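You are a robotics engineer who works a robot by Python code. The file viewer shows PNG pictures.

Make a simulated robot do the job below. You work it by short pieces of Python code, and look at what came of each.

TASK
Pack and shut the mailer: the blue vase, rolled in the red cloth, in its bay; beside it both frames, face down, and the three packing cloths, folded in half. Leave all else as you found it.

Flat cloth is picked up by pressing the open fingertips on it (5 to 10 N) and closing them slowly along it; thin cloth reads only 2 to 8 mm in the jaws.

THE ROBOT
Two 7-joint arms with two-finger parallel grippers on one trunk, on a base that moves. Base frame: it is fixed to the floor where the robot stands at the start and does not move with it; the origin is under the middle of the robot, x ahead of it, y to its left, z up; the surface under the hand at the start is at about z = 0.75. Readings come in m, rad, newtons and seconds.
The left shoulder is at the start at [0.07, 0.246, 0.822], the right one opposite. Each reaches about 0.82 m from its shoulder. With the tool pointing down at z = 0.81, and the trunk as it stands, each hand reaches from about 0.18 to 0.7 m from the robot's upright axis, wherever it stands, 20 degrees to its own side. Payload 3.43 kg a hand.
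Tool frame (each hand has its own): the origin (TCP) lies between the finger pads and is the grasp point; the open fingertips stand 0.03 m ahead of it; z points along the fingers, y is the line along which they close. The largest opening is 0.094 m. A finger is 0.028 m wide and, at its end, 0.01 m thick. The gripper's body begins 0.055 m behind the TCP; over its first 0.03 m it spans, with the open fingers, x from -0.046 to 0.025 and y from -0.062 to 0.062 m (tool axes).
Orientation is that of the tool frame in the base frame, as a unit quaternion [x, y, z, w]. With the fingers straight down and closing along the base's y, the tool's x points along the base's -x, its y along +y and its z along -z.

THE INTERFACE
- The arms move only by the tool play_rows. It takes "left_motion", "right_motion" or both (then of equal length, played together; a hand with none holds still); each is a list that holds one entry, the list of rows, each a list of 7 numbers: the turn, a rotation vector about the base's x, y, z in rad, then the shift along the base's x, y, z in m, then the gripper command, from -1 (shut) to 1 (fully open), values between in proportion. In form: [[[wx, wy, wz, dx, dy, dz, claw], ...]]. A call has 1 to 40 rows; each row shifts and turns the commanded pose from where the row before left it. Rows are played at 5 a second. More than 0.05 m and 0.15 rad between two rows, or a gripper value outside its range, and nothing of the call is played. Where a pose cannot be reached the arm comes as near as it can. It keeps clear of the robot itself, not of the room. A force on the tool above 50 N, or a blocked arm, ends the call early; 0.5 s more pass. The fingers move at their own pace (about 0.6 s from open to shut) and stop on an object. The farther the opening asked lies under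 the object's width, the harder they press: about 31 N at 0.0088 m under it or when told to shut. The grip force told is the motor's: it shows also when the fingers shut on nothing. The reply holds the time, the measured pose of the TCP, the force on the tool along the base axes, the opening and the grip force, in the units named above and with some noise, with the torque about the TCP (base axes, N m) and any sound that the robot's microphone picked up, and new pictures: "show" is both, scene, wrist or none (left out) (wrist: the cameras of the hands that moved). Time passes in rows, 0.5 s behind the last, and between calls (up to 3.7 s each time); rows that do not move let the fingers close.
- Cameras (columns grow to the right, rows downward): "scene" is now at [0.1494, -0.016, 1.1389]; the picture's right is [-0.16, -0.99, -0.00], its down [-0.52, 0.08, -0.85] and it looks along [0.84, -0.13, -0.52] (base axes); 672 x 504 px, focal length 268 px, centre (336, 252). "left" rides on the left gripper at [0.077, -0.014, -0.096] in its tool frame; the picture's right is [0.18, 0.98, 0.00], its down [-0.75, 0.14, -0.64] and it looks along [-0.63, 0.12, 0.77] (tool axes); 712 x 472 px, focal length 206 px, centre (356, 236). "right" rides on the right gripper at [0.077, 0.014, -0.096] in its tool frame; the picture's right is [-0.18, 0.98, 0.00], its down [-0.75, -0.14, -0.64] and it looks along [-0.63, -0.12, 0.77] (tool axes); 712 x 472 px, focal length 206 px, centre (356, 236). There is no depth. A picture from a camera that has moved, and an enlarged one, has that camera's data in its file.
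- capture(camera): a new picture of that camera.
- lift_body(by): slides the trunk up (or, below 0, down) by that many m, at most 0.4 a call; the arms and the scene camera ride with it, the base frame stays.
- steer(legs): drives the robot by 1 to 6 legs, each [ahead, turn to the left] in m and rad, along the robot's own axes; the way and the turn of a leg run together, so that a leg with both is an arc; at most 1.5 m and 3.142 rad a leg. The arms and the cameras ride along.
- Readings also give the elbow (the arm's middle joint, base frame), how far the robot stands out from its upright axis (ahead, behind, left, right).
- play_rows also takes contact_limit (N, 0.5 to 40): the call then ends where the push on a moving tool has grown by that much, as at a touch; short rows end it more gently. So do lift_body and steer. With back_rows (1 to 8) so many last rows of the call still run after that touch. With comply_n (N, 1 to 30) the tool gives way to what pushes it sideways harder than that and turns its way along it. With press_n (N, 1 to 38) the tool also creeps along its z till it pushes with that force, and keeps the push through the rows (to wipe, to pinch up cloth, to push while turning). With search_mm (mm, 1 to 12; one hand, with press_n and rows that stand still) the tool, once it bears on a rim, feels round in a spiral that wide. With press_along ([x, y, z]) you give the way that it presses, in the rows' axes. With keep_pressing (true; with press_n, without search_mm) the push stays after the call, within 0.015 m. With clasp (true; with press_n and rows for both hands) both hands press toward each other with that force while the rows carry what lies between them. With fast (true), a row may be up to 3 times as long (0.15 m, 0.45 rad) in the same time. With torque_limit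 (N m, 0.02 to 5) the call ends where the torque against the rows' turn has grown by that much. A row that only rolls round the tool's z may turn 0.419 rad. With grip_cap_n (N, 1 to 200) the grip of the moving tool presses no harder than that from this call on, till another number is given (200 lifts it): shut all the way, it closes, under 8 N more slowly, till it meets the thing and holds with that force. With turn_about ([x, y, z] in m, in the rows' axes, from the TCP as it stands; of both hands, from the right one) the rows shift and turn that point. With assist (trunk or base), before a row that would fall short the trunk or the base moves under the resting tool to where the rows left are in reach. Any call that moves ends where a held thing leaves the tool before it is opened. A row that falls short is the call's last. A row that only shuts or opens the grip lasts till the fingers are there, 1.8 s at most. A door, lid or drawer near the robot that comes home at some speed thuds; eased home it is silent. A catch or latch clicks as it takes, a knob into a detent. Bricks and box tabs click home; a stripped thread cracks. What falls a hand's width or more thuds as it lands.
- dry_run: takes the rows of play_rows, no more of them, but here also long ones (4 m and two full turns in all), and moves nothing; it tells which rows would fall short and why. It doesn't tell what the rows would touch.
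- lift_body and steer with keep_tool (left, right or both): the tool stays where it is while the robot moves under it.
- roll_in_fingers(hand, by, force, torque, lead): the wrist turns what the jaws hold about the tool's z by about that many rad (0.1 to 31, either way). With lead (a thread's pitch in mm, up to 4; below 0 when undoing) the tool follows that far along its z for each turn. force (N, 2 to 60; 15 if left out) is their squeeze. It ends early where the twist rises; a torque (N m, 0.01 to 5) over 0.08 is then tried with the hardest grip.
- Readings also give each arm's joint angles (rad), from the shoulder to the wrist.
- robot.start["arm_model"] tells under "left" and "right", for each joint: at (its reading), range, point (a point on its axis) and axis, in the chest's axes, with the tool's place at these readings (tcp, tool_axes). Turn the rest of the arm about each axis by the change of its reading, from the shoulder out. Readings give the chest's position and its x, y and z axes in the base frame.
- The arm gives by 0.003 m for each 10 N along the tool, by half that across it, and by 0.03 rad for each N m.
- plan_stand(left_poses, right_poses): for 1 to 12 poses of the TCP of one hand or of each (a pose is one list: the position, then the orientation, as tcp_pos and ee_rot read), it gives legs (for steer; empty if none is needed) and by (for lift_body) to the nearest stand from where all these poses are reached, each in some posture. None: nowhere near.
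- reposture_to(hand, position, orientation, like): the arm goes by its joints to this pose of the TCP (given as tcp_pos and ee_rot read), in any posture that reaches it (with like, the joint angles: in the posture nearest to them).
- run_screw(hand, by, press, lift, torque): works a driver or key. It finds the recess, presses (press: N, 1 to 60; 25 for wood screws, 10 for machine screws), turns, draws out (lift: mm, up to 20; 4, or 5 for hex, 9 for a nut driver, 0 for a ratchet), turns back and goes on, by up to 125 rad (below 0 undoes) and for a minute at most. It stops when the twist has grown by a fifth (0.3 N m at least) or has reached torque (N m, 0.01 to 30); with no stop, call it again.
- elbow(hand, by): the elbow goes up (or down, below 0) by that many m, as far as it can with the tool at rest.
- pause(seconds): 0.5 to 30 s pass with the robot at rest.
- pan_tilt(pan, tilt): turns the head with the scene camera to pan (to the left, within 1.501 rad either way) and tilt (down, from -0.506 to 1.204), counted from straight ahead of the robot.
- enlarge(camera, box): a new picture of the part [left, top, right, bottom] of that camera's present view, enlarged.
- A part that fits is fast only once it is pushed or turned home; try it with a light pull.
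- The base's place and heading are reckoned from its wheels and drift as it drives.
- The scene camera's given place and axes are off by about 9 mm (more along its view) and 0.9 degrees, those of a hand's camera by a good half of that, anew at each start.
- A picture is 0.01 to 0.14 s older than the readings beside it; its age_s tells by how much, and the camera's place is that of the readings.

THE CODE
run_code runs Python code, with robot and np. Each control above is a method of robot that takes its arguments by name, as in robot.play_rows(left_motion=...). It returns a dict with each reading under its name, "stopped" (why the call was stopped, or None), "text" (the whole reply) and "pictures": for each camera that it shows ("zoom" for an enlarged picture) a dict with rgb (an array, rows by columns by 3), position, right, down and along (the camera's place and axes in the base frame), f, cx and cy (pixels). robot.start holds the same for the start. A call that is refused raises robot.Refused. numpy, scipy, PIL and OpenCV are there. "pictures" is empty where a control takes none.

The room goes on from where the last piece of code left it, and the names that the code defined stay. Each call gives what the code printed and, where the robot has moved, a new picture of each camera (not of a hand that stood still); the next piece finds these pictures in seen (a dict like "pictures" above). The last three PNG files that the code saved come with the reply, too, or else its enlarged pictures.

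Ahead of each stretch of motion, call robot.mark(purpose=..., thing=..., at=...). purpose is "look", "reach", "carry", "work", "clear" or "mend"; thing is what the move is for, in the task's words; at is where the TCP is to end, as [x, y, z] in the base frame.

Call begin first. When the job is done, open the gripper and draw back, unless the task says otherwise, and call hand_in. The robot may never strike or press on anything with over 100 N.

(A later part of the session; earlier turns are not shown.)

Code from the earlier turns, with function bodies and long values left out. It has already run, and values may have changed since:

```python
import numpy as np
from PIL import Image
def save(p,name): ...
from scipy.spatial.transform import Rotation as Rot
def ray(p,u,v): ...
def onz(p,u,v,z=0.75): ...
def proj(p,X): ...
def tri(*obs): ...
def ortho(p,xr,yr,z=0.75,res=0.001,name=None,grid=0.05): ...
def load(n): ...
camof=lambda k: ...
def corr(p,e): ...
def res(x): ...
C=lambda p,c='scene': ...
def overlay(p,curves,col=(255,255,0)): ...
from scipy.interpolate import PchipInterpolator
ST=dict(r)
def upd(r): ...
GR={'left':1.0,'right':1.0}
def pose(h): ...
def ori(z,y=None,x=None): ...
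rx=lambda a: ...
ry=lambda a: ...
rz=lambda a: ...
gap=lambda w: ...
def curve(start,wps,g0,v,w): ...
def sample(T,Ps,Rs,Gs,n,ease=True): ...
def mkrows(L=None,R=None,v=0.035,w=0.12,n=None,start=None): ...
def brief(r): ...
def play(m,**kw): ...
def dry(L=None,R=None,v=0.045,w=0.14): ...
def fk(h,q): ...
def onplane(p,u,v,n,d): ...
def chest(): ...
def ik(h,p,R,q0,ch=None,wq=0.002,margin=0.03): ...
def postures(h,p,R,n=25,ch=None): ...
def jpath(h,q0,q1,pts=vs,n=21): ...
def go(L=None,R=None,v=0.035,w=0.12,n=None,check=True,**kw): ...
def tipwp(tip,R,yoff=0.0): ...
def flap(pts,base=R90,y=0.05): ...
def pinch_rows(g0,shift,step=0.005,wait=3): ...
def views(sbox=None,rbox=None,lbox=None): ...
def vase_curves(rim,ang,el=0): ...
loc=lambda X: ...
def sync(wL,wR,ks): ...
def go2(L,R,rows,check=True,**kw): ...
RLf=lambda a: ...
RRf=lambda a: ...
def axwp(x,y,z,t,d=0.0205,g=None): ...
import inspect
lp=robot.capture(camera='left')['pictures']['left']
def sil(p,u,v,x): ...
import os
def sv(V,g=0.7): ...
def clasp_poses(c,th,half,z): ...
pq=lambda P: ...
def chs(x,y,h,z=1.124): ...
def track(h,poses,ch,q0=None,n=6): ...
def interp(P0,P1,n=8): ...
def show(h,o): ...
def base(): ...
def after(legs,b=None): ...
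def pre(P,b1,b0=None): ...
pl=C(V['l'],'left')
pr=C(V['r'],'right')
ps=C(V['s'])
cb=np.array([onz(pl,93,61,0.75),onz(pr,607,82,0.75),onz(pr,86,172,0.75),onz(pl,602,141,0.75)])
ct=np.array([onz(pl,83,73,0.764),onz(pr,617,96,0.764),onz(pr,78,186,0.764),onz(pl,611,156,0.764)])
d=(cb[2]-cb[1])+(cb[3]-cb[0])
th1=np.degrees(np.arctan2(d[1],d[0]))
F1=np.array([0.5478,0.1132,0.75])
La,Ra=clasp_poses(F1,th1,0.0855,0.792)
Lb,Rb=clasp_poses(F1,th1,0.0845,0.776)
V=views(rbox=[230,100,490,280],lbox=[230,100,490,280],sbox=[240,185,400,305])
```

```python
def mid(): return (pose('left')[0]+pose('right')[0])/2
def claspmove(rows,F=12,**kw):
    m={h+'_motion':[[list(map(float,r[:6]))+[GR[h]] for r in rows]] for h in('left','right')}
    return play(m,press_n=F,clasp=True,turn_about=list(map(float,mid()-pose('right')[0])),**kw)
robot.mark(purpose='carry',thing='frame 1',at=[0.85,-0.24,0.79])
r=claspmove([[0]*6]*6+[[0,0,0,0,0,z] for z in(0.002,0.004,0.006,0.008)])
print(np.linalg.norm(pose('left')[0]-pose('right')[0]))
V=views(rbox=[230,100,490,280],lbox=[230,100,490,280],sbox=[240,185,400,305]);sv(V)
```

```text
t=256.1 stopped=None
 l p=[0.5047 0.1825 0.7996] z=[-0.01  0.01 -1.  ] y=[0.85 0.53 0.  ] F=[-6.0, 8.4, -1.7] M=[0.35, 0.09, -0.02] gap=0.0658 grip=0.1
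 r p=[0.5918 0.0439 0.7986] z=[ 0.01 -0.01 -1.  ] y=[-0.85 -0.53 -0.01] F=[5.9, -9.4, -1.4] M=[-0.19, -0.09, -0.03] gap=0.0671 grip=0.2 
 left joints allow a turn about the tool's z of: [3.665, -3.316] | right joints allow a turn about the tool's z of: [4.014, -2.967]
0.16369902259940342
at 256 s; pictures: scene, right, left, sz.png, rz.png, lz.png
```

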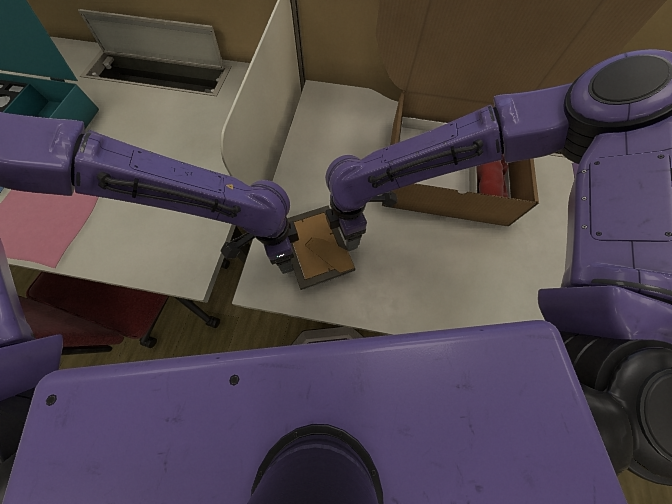

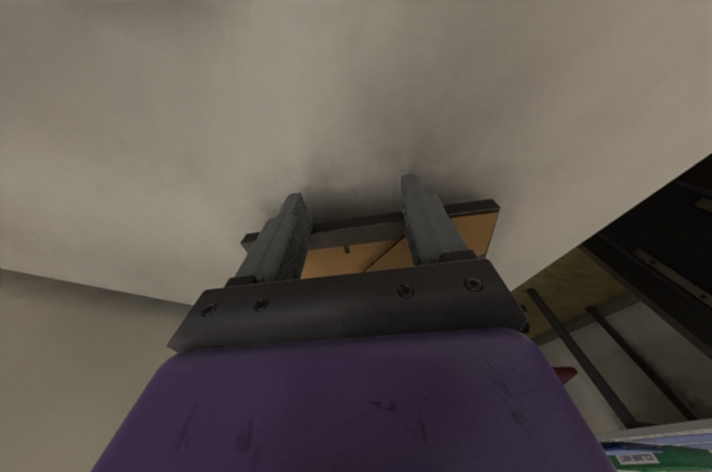

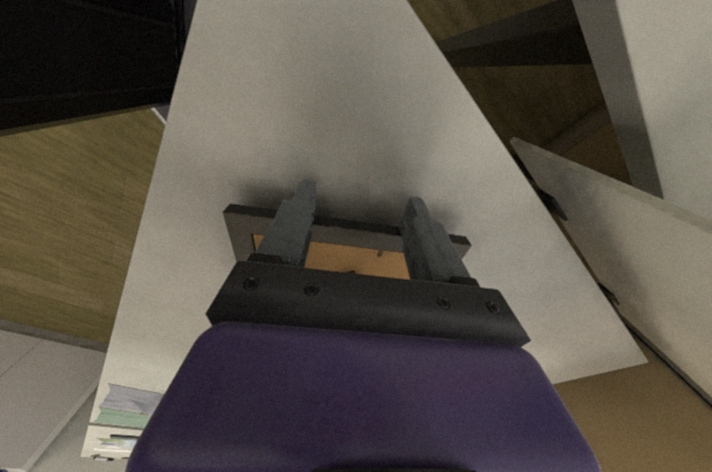

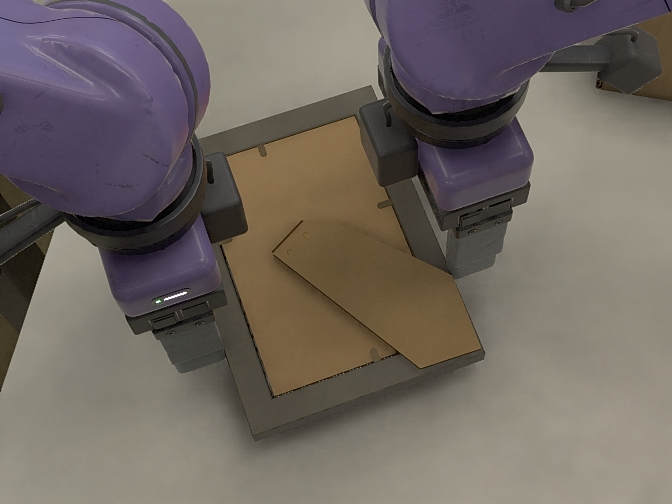

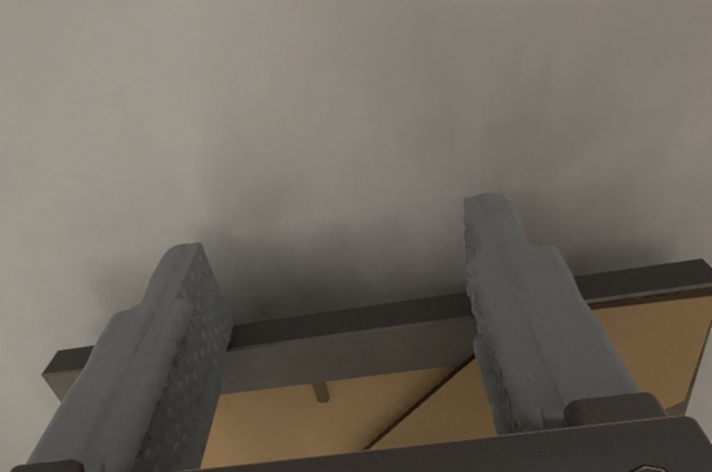

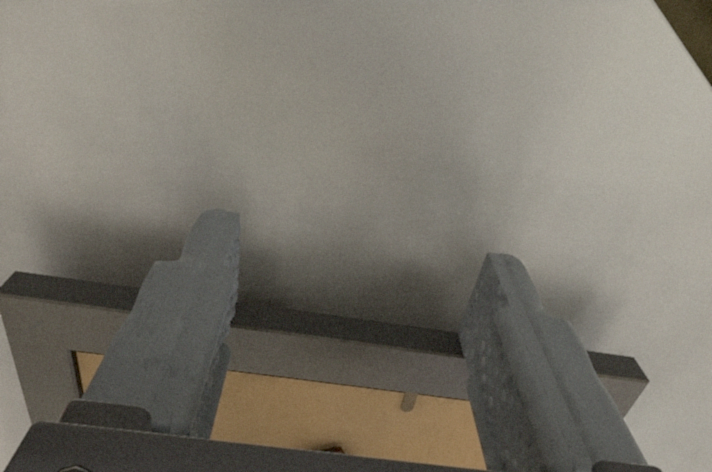

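```python
print(ST['left_elbow'],ST['right_elbow'],ST['stands out'])
sc=C(seen['scene']);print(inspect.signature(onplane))
V=views(sbox=[180,0,340,200],lbox=[0,0,330,220],rbox=[480,130,712,380]);sv(V,0.55)
print(onz(sc,301,90,0.75),onz(sc,280,150,0.75))
```

```text
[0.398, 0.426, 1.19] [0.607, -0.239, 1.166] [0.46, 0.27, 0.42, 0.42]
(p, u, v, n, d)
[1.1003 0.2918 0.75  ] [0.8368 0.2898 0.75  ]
at 256 s; pictures: sz.png, rz.png, lz.png
```

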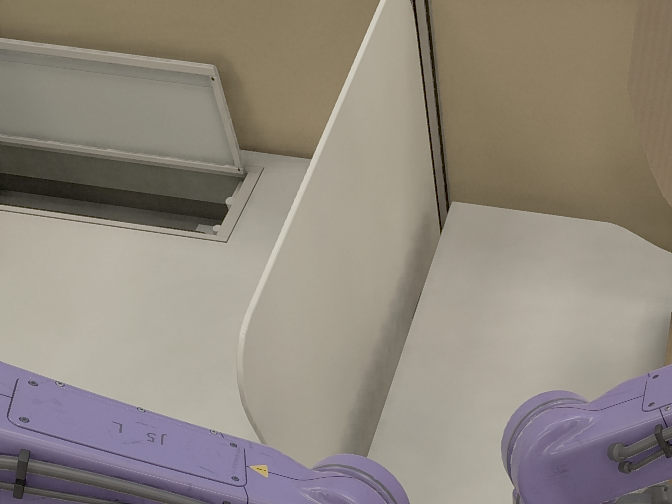

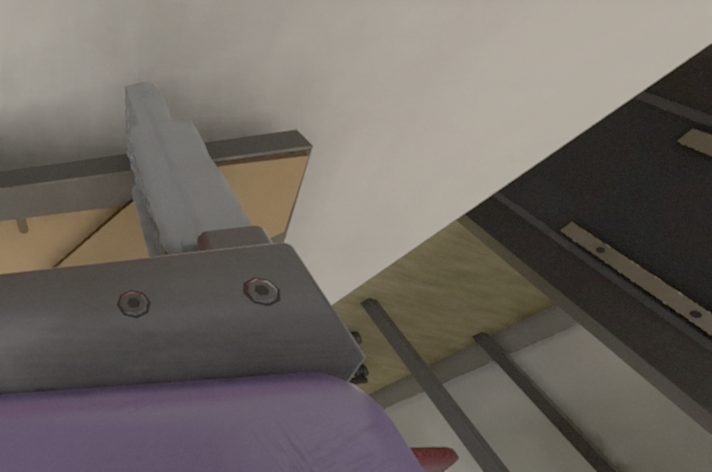

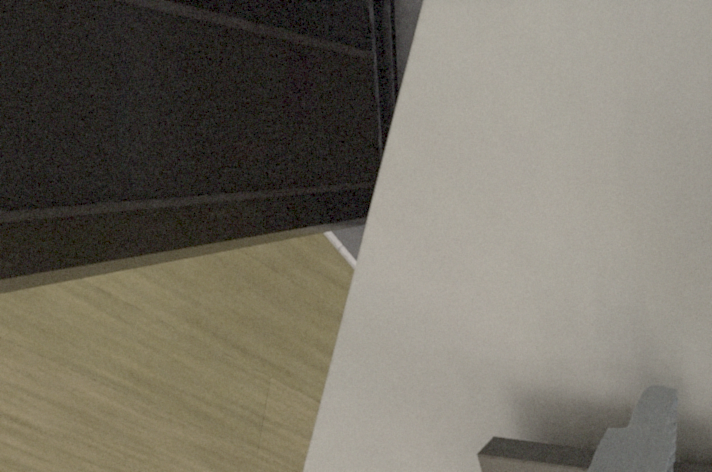

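```python
ps=C(V['s']);pl=C(V['l'],'left');pr=C(V['r'],'right')
for u,v in((385,3),(315,160),(248,320),(243,380),(265,440)): print(onplane(ps,u,v,np.array([0,1,0]),0.30).round(3))
b=base();Rb_=Rot.from_rotvec([0,0,b[2]]);nf=Rb_.apply([1,0,0])
def rob(p): return Rb_.inv().apply(np.array(p)-[b[0],b[1],0])
for xf in(-0.10,-0.08):
  print([rob(onplane(pl,u,v,nf,nf@[b[0],b[1],0]+xf)).round(3) for u,v in((0,292),(330,230),(0,215),(360,188),(130,0),(360,53))])
  print([rob(onplane(pr,u,v,nf,nf@[b[0],b[1],0]+xf)).round(3) for u,v in((460,220),(700,440),(650,95),(575,235),(690,140))])
```

```text
[1.044 0.3   1.014]
[0.828 0.3   1.005]
[0.657 0.3   0.995]
[0.621 0.3   0.971]
[0.611 0.3   0.912]
[array([-0.1  , -0.124,  0.581]), array([-0.1  , -0.124,  0.293]), array([-0.1  , -0.079,  0.562]), array([-0.1  , -0.083,  0.237]), array([-0.1  ,  0.045,  0.443]), array([-0.1  ,  0.046,  0.219])]
[array([-0.1  ,  0.121,  0.551]), array([-0.1  ,  0.133,  0.78 ]), array([-0.1  , -0.05 ,  0.584]), array([-0.1  ,  0.067,  0.631]), array([-0.1  , -0.032,  0.626])]
[array([-0.08 , -0.111,  0.596]), array([-0.08 , -0.111,  0.321]), array([-0.08 , -0.068,  0.578]), array([-0.08 , -0.072,  0.268]), array([-0.08 ,  0.05 ,  0.464]), array([-0.08 ,  0.051,  0.25 ])]
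[array([-0.08 ,  0.111,  0.565]), array([-0.08 ,  0.122,  0.784]), array([-0.08 , -0.054,  0.596]), array([-0.08 ,  0.059,  0.641]), array([-0.08 , -0.036,  0.637])]
at 256 s; pictures: none, as the robot has not moved
```

```python
def ease(n):
    t=np.linspace(0,1,n+1);s=t*t*(3-2*t);return np.diff(s)
def crows(d,yaw=0,n=10): return [[0,0,np.radians(yaw)*k]+list(np.array(d)*k) for k in ease(n)]
r=claspmove(crows([0.02,0.0,0.122],0,11),F=16)
print(np.linalg.norm(pose('left')[0]-pose('right')[0]))
ok=abs(r['left_ft_force'][1])>6 and abs(r['right_ft_force'][1])>6
if ok:
    legs=[[0.03,-0.58],[0.11,0.02]];print(after(legs))
    r=upd(robot.steer(legs=legs));brief(r);print(base(),mid(),np.linalg.norm(pose('left')[0]-pose('right')[0]))
```

```text
t=258.9 stopped=None
 l p=[0.5253 0.1827 0.9207] z=[-0.01  0.01 -1.  ] y=[0.85 0.53 0.  ] F=[-8.5, 11.3, -1.9] M=[0.32, 0.14, -0.07] gap=0.0658 grip=0.2
 r p=[0.6122 0.044  0.9206] z=[ 0.01 -0.01 -1.  ] y=[-0.85 -0.53 -0.01] F=[8.1, -12.1, -1.5] M=[-0.24, -0.21, -0.12] gap=0.0671 grip=0.3 
 left joints allow a turn about the tool's z of: [4.189, -3.665] | right joints allow a turn about the tool's z of: [4.189, -3.665]
0.1636744023969539
[ 0.3166 -0.0344 -0.261 ]
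t=270.1 stopped=None
 l p=[ 0.7049 -0.0611  0.9208] z=[ 0.    0.02 -1.  ] y=[ 1.   -0.01 -0.  ] F=[-0.2, 15.0, -0.8] M=[0.36, 0.04, -0.02] gap=0.0658 grip=0.4
 r p=[ 0.7041 -0.2248  0.9211] z=[ 0.   -0.02 -1.  ] y=[-1.    0.01 -0.  ] F=[0.2, -15.4, -1.7] M=[-0.34, -0.05, -0.07] gap=0.0671 grip=0.4 
 
[ 0.3157 -0.0336 -0.273 ] [ 0.7045 -0.1429  0.9209] 0.1637022296732699
at 270 s; pictures: scene, right, left
```

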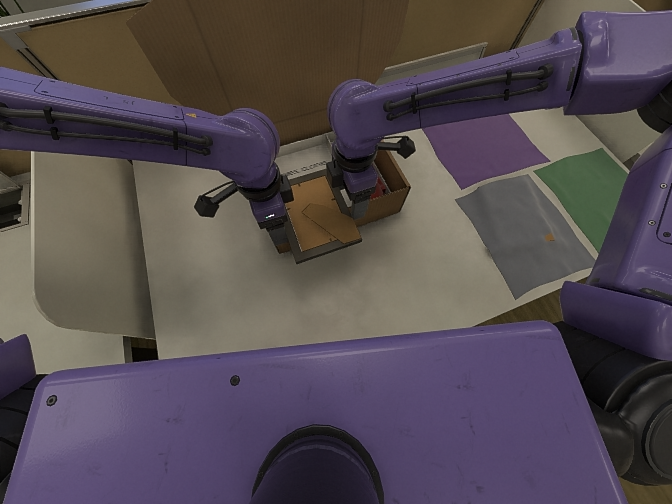

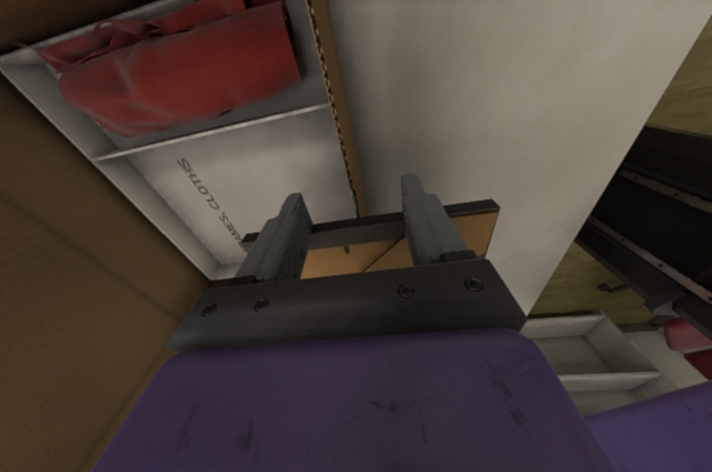

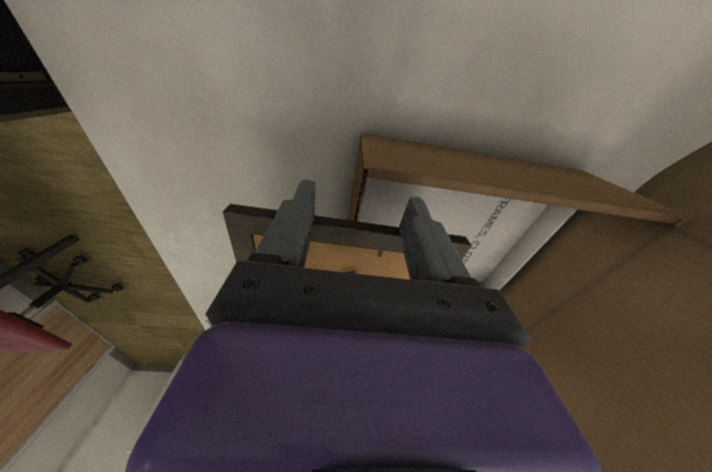

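```python
pr=C(seen['right'],'right');pl=C(seen['left'],'left')
print('div',onz(pr,95,159,0.79),onz(pr,328,106,0.79),'trayBL',onz(pr,210,281,0.79),'BR',onz(pr,0,62,0.79))
print('left wall in',onz(pl,368,176,0.864),onz(pl,672,223,0.864),'out',onz(pl,365,168,0.864),'front',onz(pr,311,5,0.864),onz(pr,357,215,0.864))
a=ortho(pr,(0.68,1.04),(-0.40,0.0),z=0.79,res=0.0007,grid=0.05);b=ortho(pl,(0.68,1.04),(-0.40,0.0),z=0.864,res=0.0007,grid=0.05)
Image.fromarray((np.clip((np.hstack([a,b])/255.)**0.7,0,1)*255).astype(np.uint8)).save('a.png')
```

```text
div [ 0.9947 -0.2763  0.79  ] [ 0.7234 -0.2761  0.79  ] trayBL [ 1.0031 -0.0591  0.79  ] BR [ 0.9946 -0.361   0.79  ]
left wall in [ 0.7101 -0.0472  0.864 ] [ 1.0034 -0.0463  0.864 ] out [ 0.7065 -0.0412  0.864 ] front [ 0.7086 -0.3271  0.864 ] [ 0.7093 -0.1979  0.864 ]
at 270 s; pictures: a.png
```

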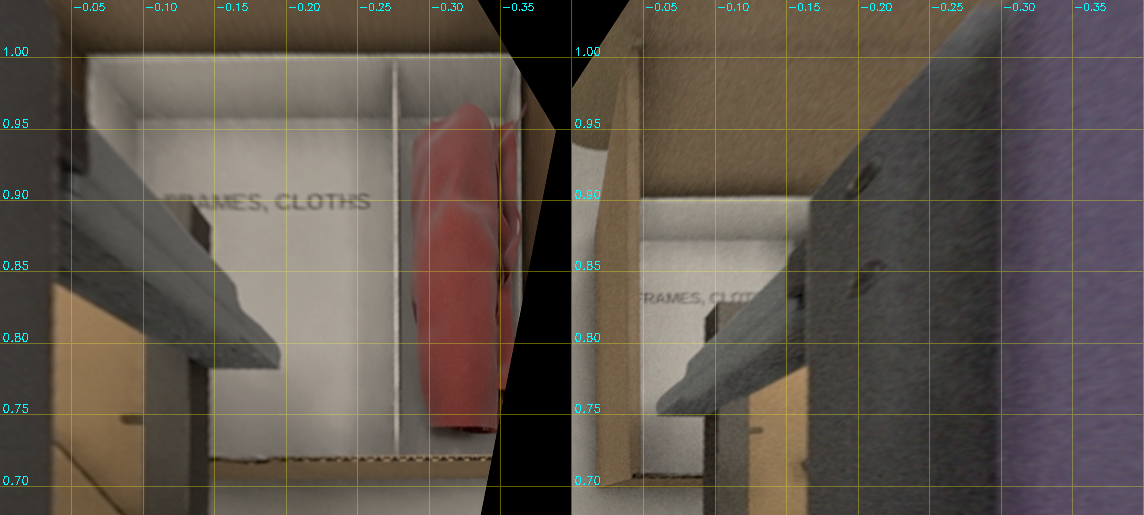

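```python
def cpath(pts,yaws,v=0.016,n=None):
    P_=np.array([mid()]+list(pts));Y=np.r_[0,yaws]
    T=np.r_[0,np.cumsum(np.maximum(np.linalg.norm(np.diff(P_,axis=0),axis=1)/v,np.abs(np.diff(Y))/3))]
    n=n or int(np.ceil(T[-1]))+3
    k=np.ones(n);k[[0,-1]]=0.25;k[[1,-2]]=0.55;k[[2,-3]]=0.85
    t=np.r_[0,np.cumsum(k)]/k.sum()*T[-1];t=np.clip(t,0,T[-1])
    pp=PchipInterpolator(T,P_)(t) if len(T)>2 else P_[0]+np.outer(t/T[-1],P_[1]-P_[0]);yy=np.interp(t,T,Y)
    return [[0,0,np.radians(yy[i+1]-yy[i])]+list(pp[i+1]-pp[i]) for i in range(n)]
def cdry(rows):
    m={h+'_motion':[[list(map(float,r[:6]))+[GR[h]] for r in rows]] for h in('left','right')}
    try: return robot.dry_run(**m,turn_about=list(map(float,mid()-pose('right')[0])))['text']
    except Exception as ex: return 'noturn: '+robot.dry_run(**m)['text']
rows=cpath([[0.82,-0.163,0.918],[0.855,-0.167,0.89],[0.857,-0.167,0.825]],[0.3,0.3,0.3])
t=cdry(rows);print(len(rows),t)
if 'every row is in reach' in t:
    robot.mark(purpose='carry',thing='frame 1',at=[0.857,-0.249,0.788])
    r=claspmove(rows,F=16);print(mid())
    V=views(rbox=[150,30,560,300],lbox=[150,30,560,300],sbox=[230,80,430,230]);sv(V)
```

```text
18 every row is in reach
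t=274.3 stopped=None
 l p=[ 0.8572 -0.0859  0.8255] z=[ 0.    0.02 -1.  ] y=[ 1.   -0.01  0.  ] F=[-0.5, 15.8, -1.4] M=[0.34, -0.05, -0.09] gap=0.0658 grip=0.1
 r p=[ 0.8566 -0.2493  0.825 ] z=[ 0.01 -0.02 -1.  ] y=[-1.    0.01 -0.01] F=[-0.7, -16.2, -0.9] M=[-0.28, -0.11, 0.09] gap=0.0671 grip=0.6 
 left joints allow a turn about the tool's z of: [3.142, -3.84] | right joints allow a turn about the tool's z of: [4.189, -2.618]
[ 0.8569 -0.1676  0.8253]
at 274 s; pictures: scene, right, left, sz.png, rz.png, lz.png
```

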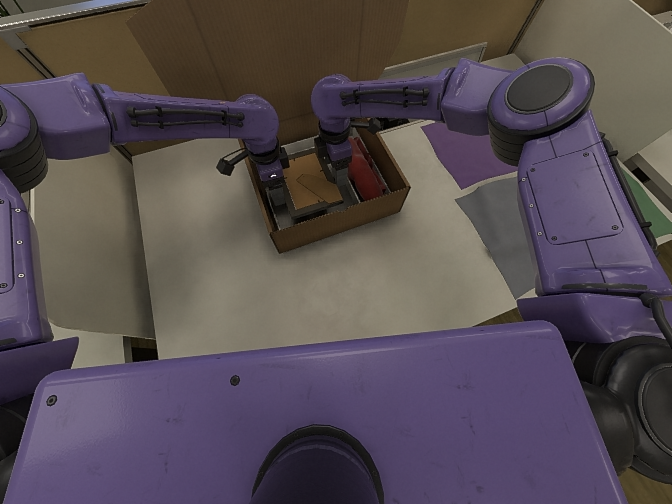

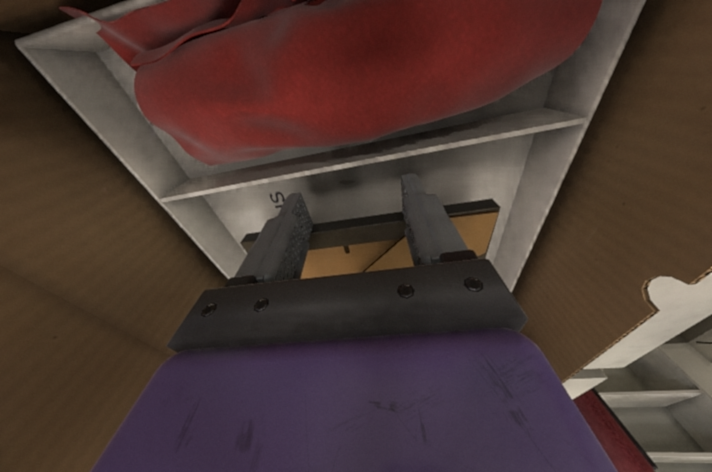

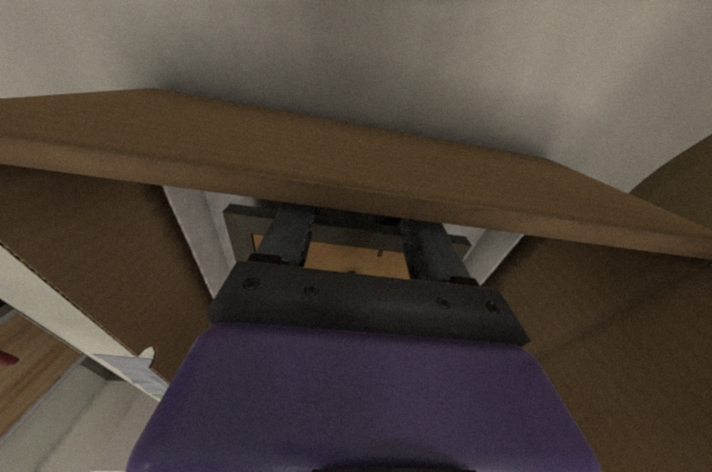

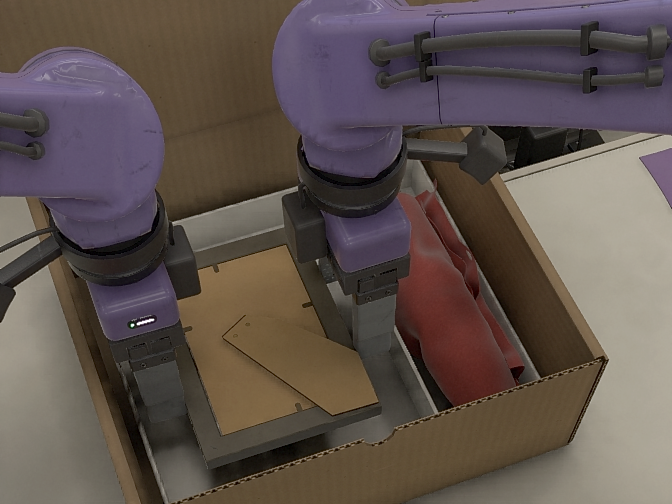

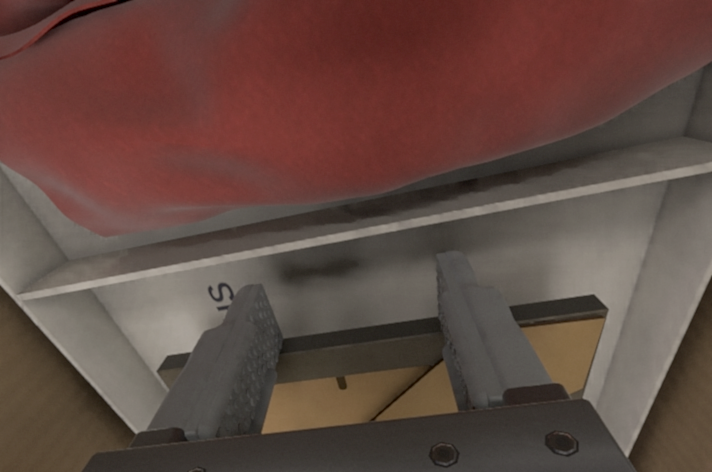

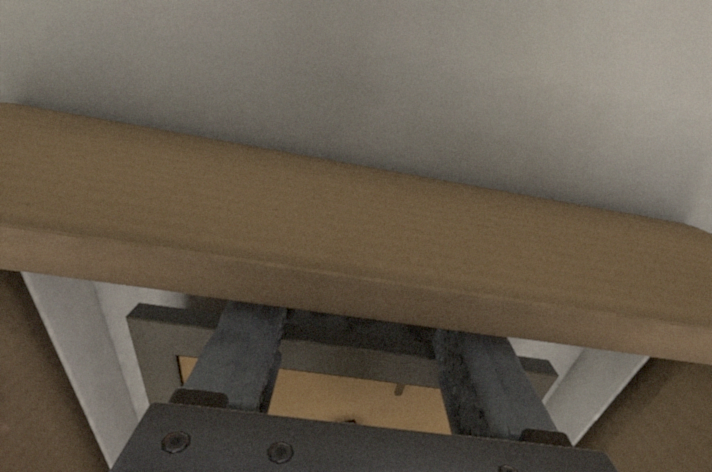

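```python
pr2=C(V['r'],'right');print(tri((pr,183,163),(pr2,220,292)),tri((pr,95,159),(pr2,19,296)),onz(pr2,400,224,0.79))
rows=[[0,0,0,0,0,-z] for z in(0.004,0.006,0.006,0.006,0.004,0.003,0.003,0.002,0.002,0.002,0.002,0.002)]
try:
    r=claspmove(rows,F=14,contact_limit=5)
except robot.Refused as ex: print('refused',ex)
print(mid())
```

```text
(array([ 0.9321, -0.2469,  0.7551]), [0.0003294600411883133, 0.00032946004118831893]) (array([ 1.0018, -0.2754,  0.7861]), [0.0011957209810926064, 0.0011957209810928061]) [ 0.8362 -0.2766  0.79  ]
t=277.4 stopped=stopped in row 12 (left hand): the force on the tool changed by as much as was asked; the commanded pose now lies on the row's line, as far along as the tool got
 l p=[ 0.8574 -0.0858  0.7877] z=[ 0.    0.02 -1.  ] y=[ 1. -0. -0.] F=[0.0, 1.4, 0.3] M=[0.11, -0.06, -0.02] gap=0.0658 grip=0.5
 r p=[ 0.857  -0.2494  0.7874] z=[ 0.   -0.02 -1.  ] y=[-1.    0.01 -0.  ] F=[0.0, -2.1, 1.2] M=[0.02, 0.0, -0.05] gap=0.0671 grip=0.4 
 left joints allow a turn about the tool's z of: [3.142, -3.84] | right joints allow a turn about the tool's z of: [4.189, -2.443] | stopped in row 12 (left hand): the force on the tool changed by as much as was asked; the commanded pose now lies on the row's line, as far along as the tool got
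[ 0.8572 -0.1676  0.7875]
at 277 s; pictures: scene, right, left
```

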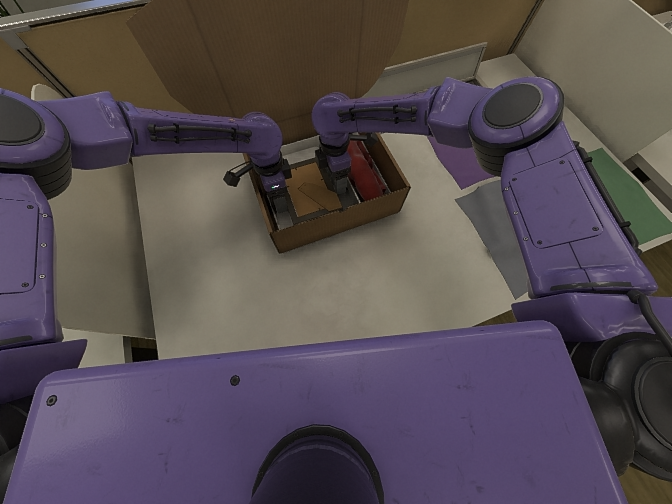

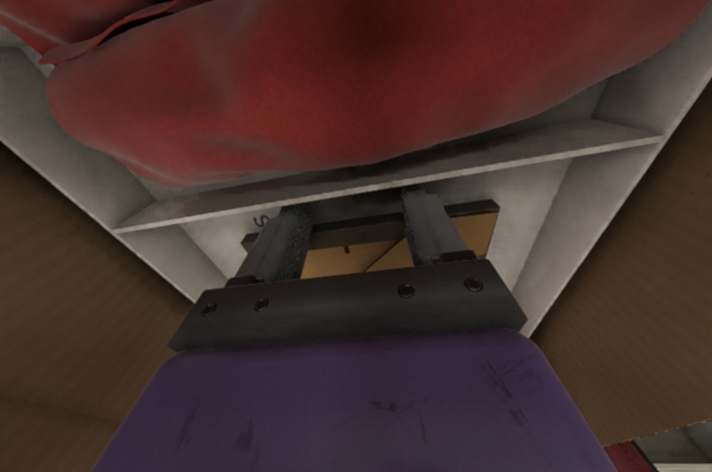

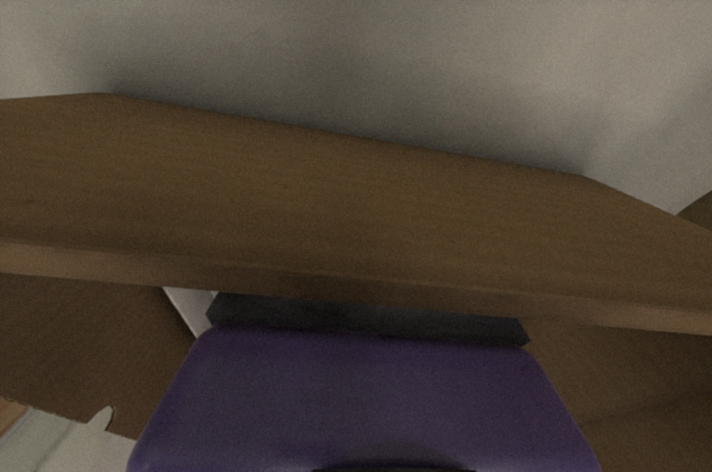

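```python
(pL,RL),(pR,RR)=pose('left'),pose('right')
RL0=ori([0,0,-1],x=[0,1,0]);RR0=ori([0,0,-1],x=[0,-1,0])
robot.mark(purpose='clear',thing='frame 1',at=[0.79,-0.26,0.94])
r=go2([(pL+[0,0.004,0.002],RL0),(pL+[0,0.004,0.04],RL0),(pL+[-0.01,0.008,0.115],RL0),([0.79,-0.06,0.945],RL0)],
      [(pR+[0,-0.004,0.002],RR0),(pR+[0,-0.004,0.04],RR0),(pR+[-0.01,-0.008,0.115],RR0),([0.79,-0.27,0.945],RR0)],[2,2,3,3])
V=views(sbox=[445,160,615,310]);sv(V)
```

```text
t=280.0 stopped=None
 l p=[ 0.7903 -0.0605  0.9447] z=[ 0. -0. -1.] y=[ 1. -0.  0.] F=[-0.1, -0.3, -0.9] M=[0.04, -0.01, -0.02] gap=0.0658 grip=0.1
 r p=[ 0.7902 -0.2697  0.9449] z=[ 0. -0. -1.] y=[-1.   -0.01 -0.  ] F=[-0.1, 0.6, -0.4] M=[-0.06, -0.02, -0.01] gap=0.0670 grip=0.2 
 left joints allow a turn about the tool's z of: [4.014, -3.84] | right joints allow a turn about the tool's z of: [4.363, -3.316]
at 280 s; pictures: scene, right, left, sz.png
```

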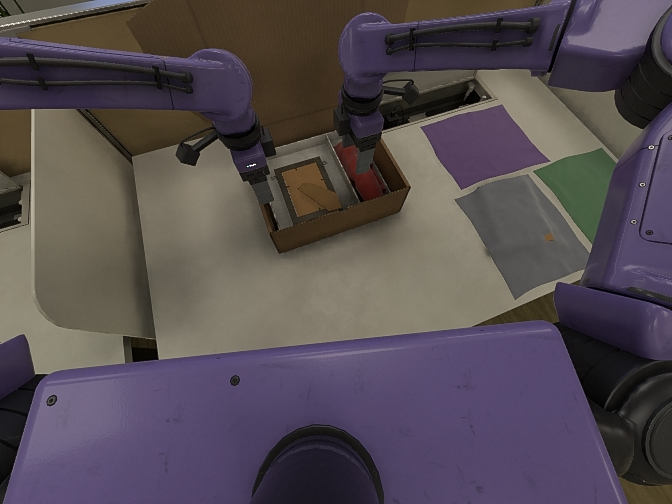

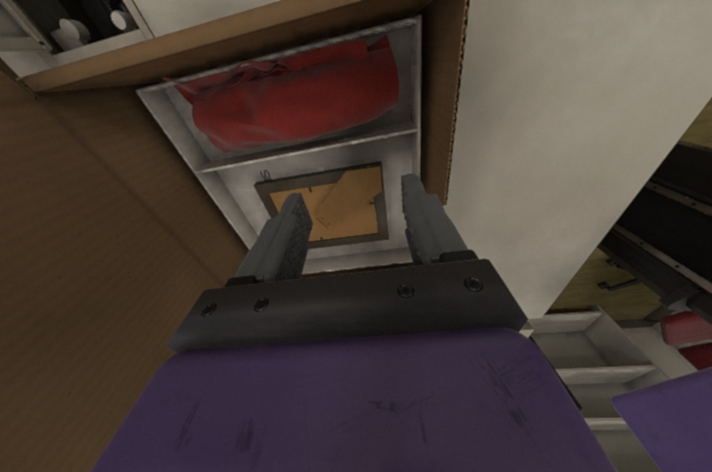

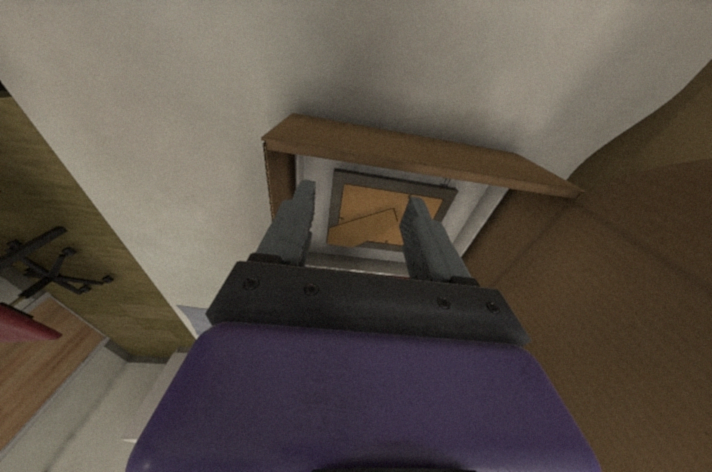

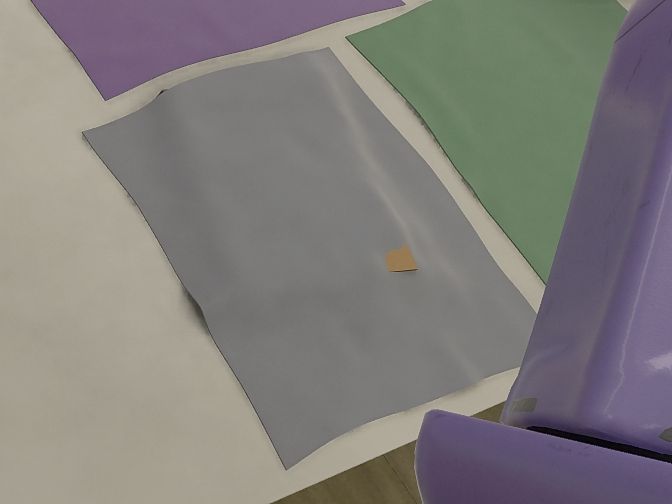

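```python
ps=C(V['s'])
im=ortho(ps,(0.37,0.75),(-0.84,-0.49),z=0.76,res=0.0005,grid=0.05)
g_=im.astype(float);g_=np.clip((g_-np.median(g_[200:600,200:500].reshape(-1,3),0))*4+128,0,255).astype(np.uint8)
Image.fromarray(np.hstack([im,g_])).save('a.png')
V2=views(sbox=[530,222,570,252]);sv(V2)
```

```text
at 280 s; pictures: a.png, sz.png
```

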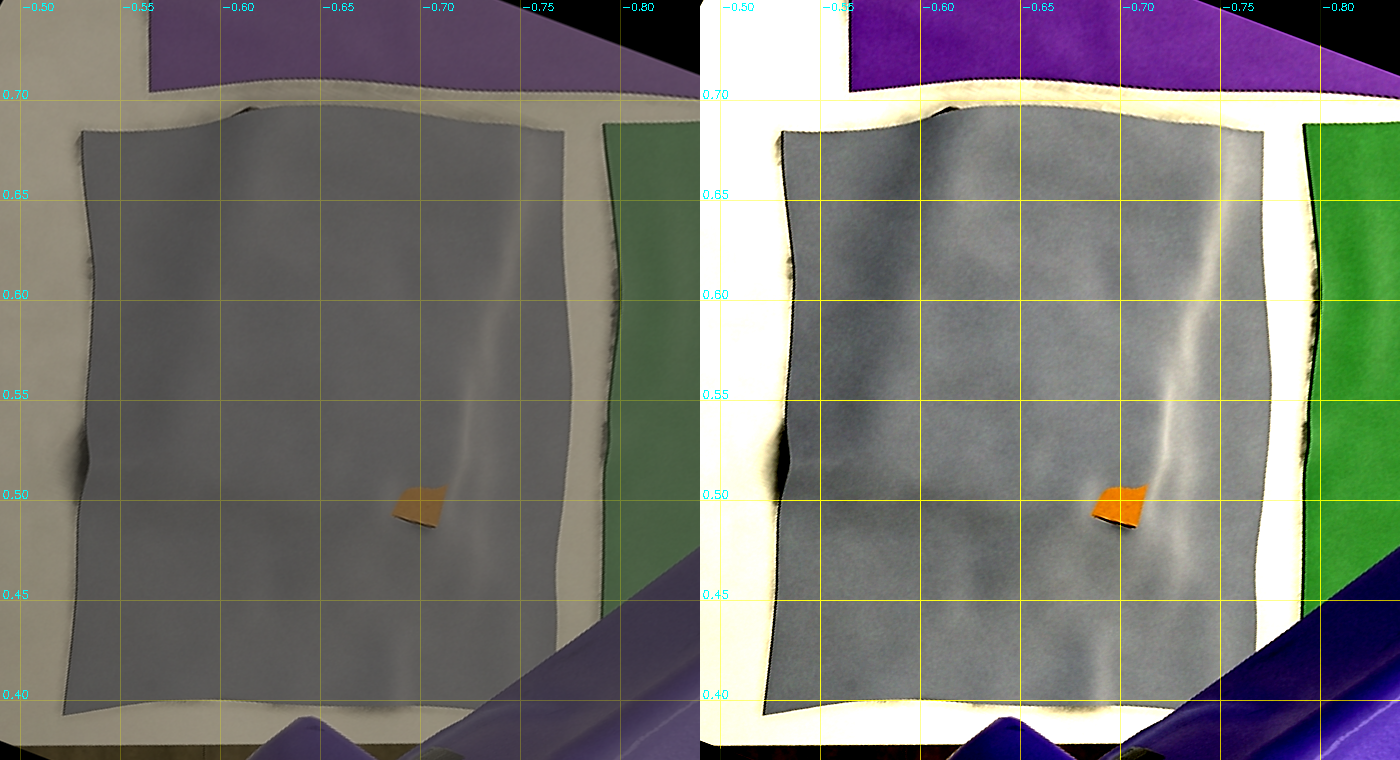

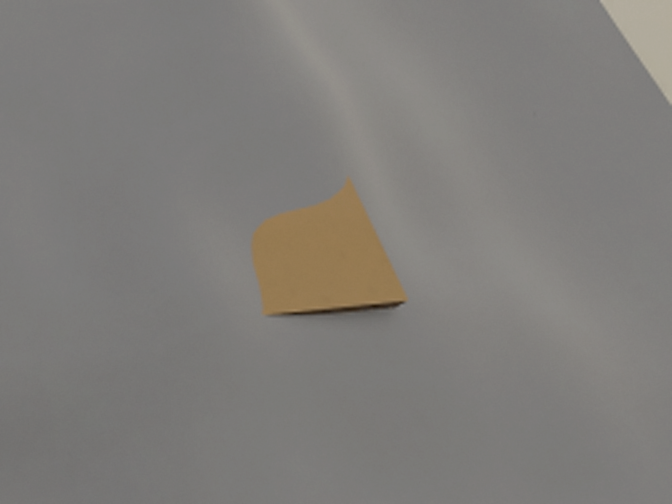

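```python
pl=C(seen['left'],'left')
print([onz(pl,u,v,0.04).round(2) for u,v in((108,279),(70,251),(85,289),(17,243))])
s0=C(robot.start['pictures']['scene']);print(onz(s0,98,485,0.0),onz(s0,5,490,0.0))
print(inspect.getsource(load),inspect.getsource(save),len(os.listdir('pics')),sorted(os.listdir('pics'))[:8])
a=ortho(pl,(-0.6,0.7),(-1.6,0.9),z=0.03,res=0.003,grid=0.2);b=ortho(C(seen['right'],'right'),(-0.6,0.7),(-1.6,0.9),z=0.03,res=0.003,grid=0.2)
Image.fromarray((np.clip((np.vstack([a,b])/255.)**0.6,0,1)*255).astype(np.uint8)).save('a.png')
```

```text
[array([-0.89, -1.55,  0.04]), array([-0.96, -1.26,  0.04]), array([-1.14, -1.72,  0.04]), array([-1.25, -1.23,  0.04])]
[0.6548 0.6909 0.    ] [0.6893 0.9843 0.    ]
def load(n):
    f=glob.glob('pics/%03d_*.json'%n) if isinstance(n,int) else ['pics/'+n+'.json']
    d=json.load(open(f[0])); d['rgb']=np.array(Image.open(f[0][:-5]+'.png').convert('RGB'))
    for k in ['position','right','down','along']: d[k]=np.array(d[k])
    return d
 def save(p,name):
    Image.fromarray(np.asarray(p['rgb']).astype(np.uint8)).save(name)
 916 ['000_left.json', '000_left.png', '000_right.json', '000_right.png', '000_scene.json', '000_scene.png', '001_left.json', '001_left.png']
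at 280 s; pictures: a.png
```

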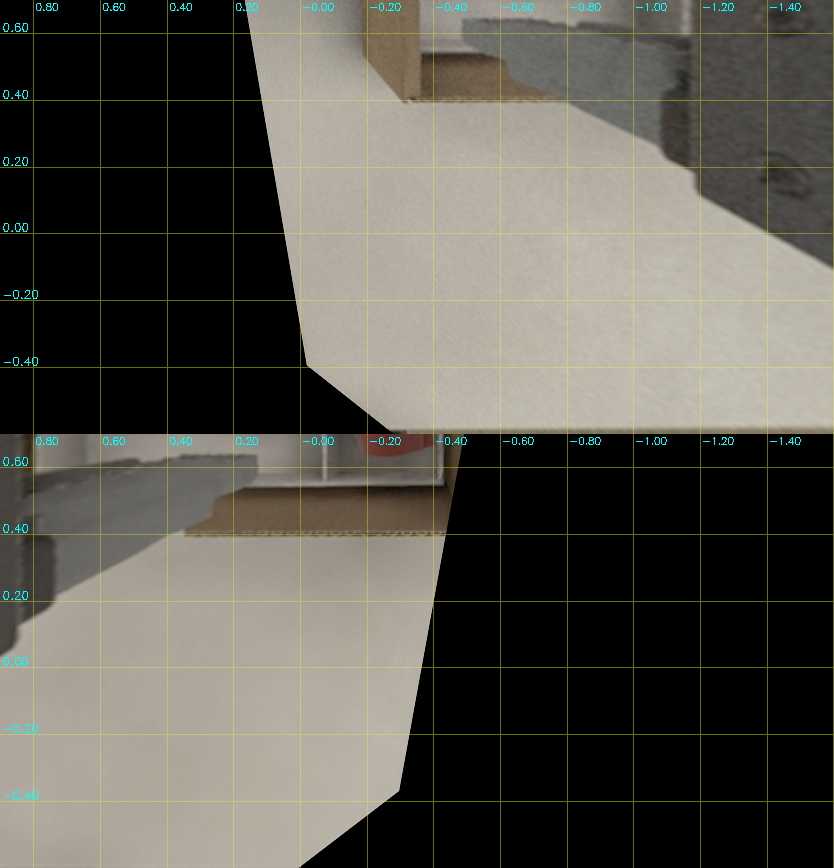

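```python
a=ortho(C(load('000_left'),'left'),(-0.5,0.6),(-1.3,0.8),z=0.0,res=0.003,grid=0.2);b=ortho(C(load('000_right'),'right'),(-0.5,0.6),(-1.3,0.8),z=0.0,res=0.003,grid=0.2)
c_=ortho(C(lp,'left'),(-0.5,0.6),(-1.3,0.8),z=0.0,res=0.003,grid=0.2)
Image.fromarray((np.clip((np.vstack([np.hstack([a,b]),np.hstack([c_,c_*0])])/255.)**0.6,0,1)*255).astype(np.uint8)).save('a.png')
legs=[[-0.22,-1.35],[0.48,0],[0.09,1.01]];bA=after(legs);print(bA)
RY=ori([0,0,-1],x=[0,1,0])
Lg=(np.array([0.543,-0.565,0.88]),RY);Rg=(np.array([0.543,-0.755,0.88]),RY)
Lq=pre((Lg[0]+[0,0,0.06],RY),bA);Rq=pre((Rg[0]+[0,0,0.06],RY),bA);print(Lq[0],Rq[0],Rq[1].as_matrix()[:,0])
ch0=chs(*base()[:2],np.degrees(base()[2]));chA=chs(*bA[:2],np.degrees(bA[2]))
oL=track('left',interp(pose('left'),Lq),ch0);show('left',oL)
for sgn in(1,-1):
    Rm_=rz(100*sgn)*pose('right')[1];m_=((pose('right')[0]+Rq[0])/2,Rm_)
    oR=track('right',interp(pose('right'),m_)+interp(m_,Rq),ch0);show('right',oR)
print(ST['right_joint angles'],ST['left_joint angles'])
```

```text
[ 0.2095 -0.4249 -0.613 ]
[ 0.6767 -0.0543  0.94  ] [ 0.7401 -0.2334  0.94  ] [-0.3335  0.9428  0.    ]
left [ 2.4   0.43  0.85  2.23 -0.76 -1.12  0.7 ] err 0.000 max 0.000 [0.67 0.23 1.31]
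right [ 1.    0.42  2.22  1.84 -0.8  -2.78 -2.97] err 0.000 max 0.000 [ 0.52 -0.45  0.99]
right [ 2.55 -0.03  0.46  1.84 -0.09 -0.91  1.84] err 0.000 max 0.000 [ 0.5  -0.32  1.35]
[2.058, 0.445, 0.986, 1.62, -0.712, -1.447, -0.461] [2.194, 0.483, 0.901, 1.861, -0.728, -1.328, 0.148]
at 280 s; pictures: a.png
```

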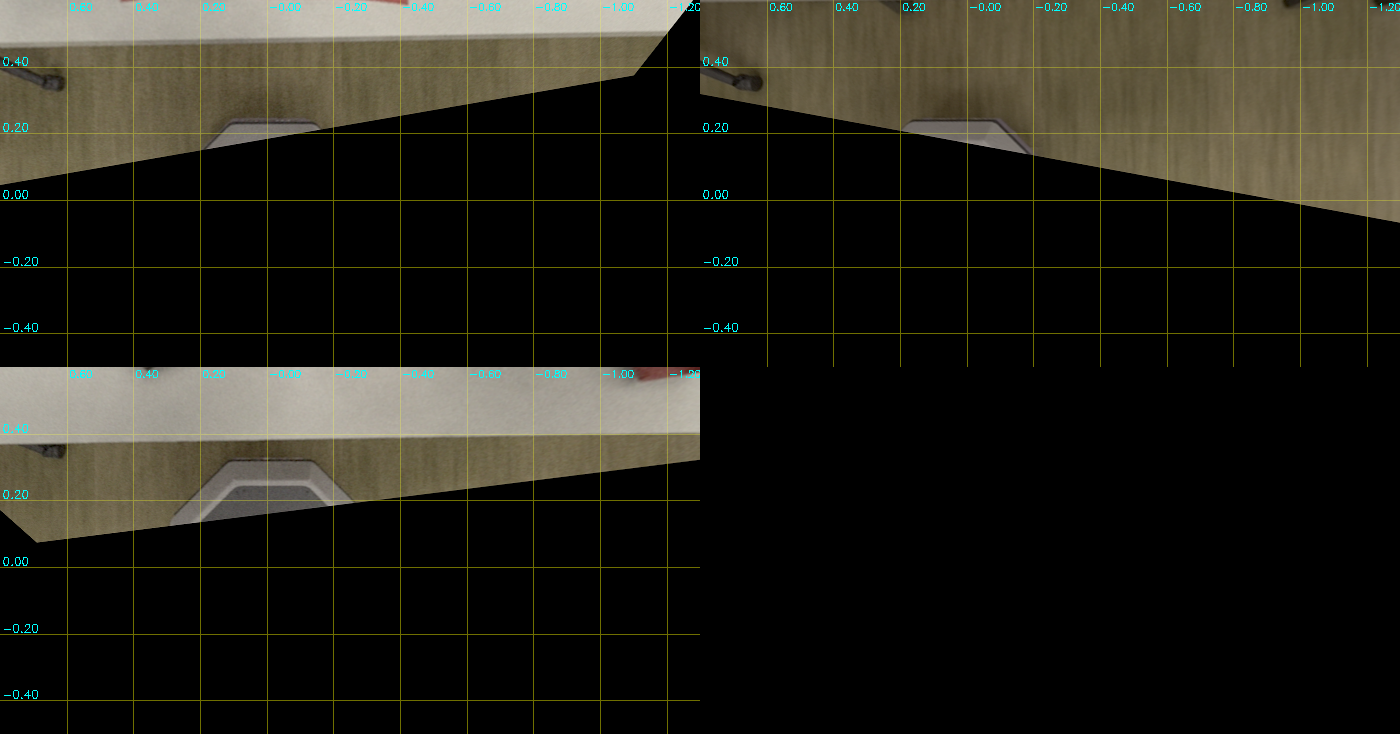

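```python
g=gap(0.032)
robot.mark(purpose='reach',thing='grey packing cloth',at=[0.543,-0.755,0.785])
pR,RR=pose('right')
r=go(L=[(Lq[0],Lq[1],g)],R=[((pR+Rq[0])/2+[0,-0.01,0],rz(-80)*RR,gap(0.05)),(Rq[0],Rq[1],g)],w=0.145)
r=upd(robot.steer(legs=legs));brief(r);print(base(),bA,ST['left_joint angles'],ST['right_joint angles'])
```

```text
t=284.8 stopped=None
 l p=[ 0.6762 -0.0547  0.9409] z=[-0.  0. -1.] y=[0.94 0.33 0.  ] F=[-1.0, -1.0, -0.7] M=[0.13, -0.17, -0.02] gap=0.0308 grip=0.2
 r p=[ 0.7395 -0.2341  0.9405] z=[ 0. -0. -1.] y=[ 0.94  0.33 -0.  ] F=[-4.5, -0.5, 5.3] M=[0.05, -0.55, 0.19] gap=0.0317 grip=0.0 
 left joints allow a turn about the tool's z of: [4.712, -3.491] | right joints allow a turn about the tool's z of: [1.222, -6.283]
t=293.9 stopped=None
 l p=[ 0.5318 -0.5695  0.9412] z=[-0.  0. -1.] y=[ 1.   -0.01 -0.  ] F=[-1.3, -0.5, -0.5] M=[0.05, -0.2, -0.03] gap=0.0308 grip=0.0
 r p=[ 0.5307 -0.7601  0.9399] z=[-0. -0. -1.] y=[ 1.   -0.01  0.  ] F=[-4.8, 0.9, 5.2] M=[-0.13, -0.58, 0.18] gap=0.0317 grip=0.1 
 
[ 0.1992 -0.4263 -0.614 ] [ 0.2095 -0.4249 -0.613 ] [2.4, 0.426, 0.857, 2.22, -0.744, -1.127, 0.691] [2.543, -0.021, 0.466, 1.834, -0.108, -0.913, 1.866]
at 294 s; pictures: scene, right, left
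```

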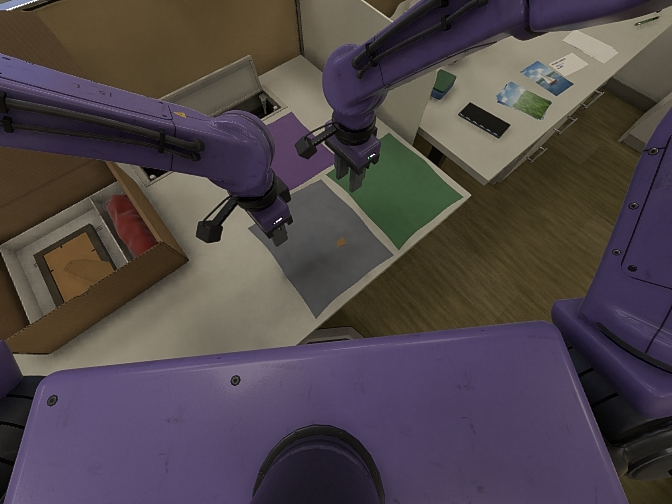

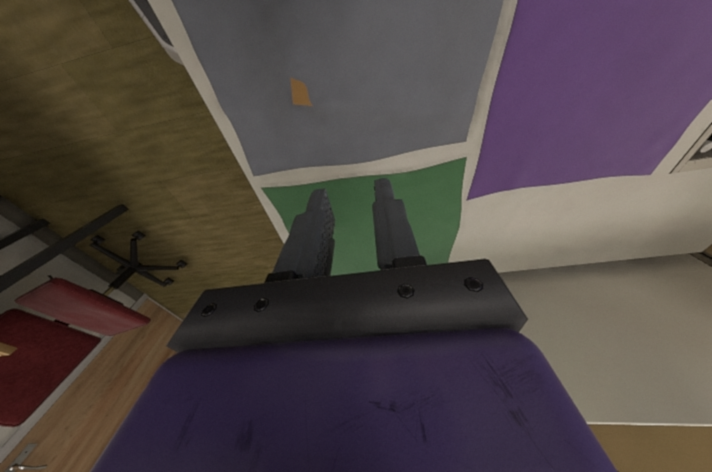

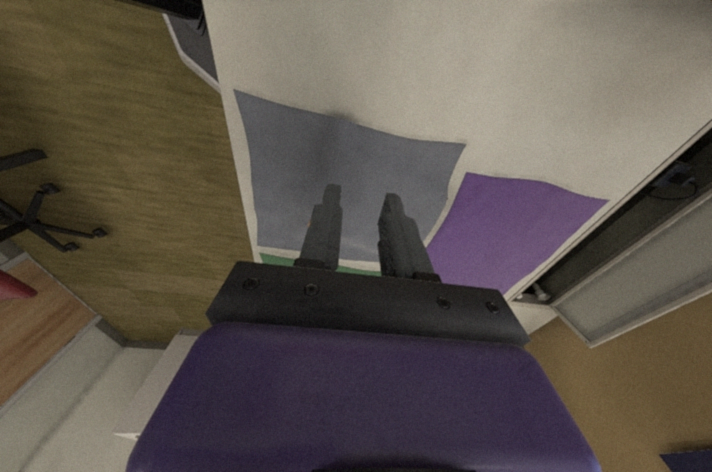

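```python
pr=C(seen['right'],'right');pl=C(seen['left'],'left');sc=C(seen['scene'])
ims=[ortho(p_,(0.35,0.76),(-0.85,-0.48),z=0.753,res=0.0008,grid=0.05) for p_ in(pl,pr,sc)]
Image.fromarray((np.clip((np.hstack(ims)/255.)**0.7,0,1)*255).astype(np.uint8)).save('a.png')
print('L',onz(pl,233,89,0.752),onz(pl,466,144,0.752),'R',onz(pr,254,176,0.752),onz(pr,467,141,0.752))
print('scene',onz(sc,315,318,0.752),onz(sc,248,228,0.752),onz(sc,392,256,0.752),onz(sc,321,179,0.752))
V=views(rbox=[255,60,345,125],sbox=[310,220,380,272]);sv(V)
```

```text
L [ 0.3804 -0.5349  0.752 ] [ 0.674  -0.5462  0.752 ] R [ 0.3728 -0.7811  0.752 ] [ 0.6692 -0.7897  0.752 ]
scene [ 0.3799 -0.5336  0.752 ] [ 0.6726 -0.5468  0.752 ] [ 0.3723 -0.7764  0.752 ] [ 0.669  -0.7907  0.752 ]
at 294 s; pictures: a.png, sz.png, rz.png
```

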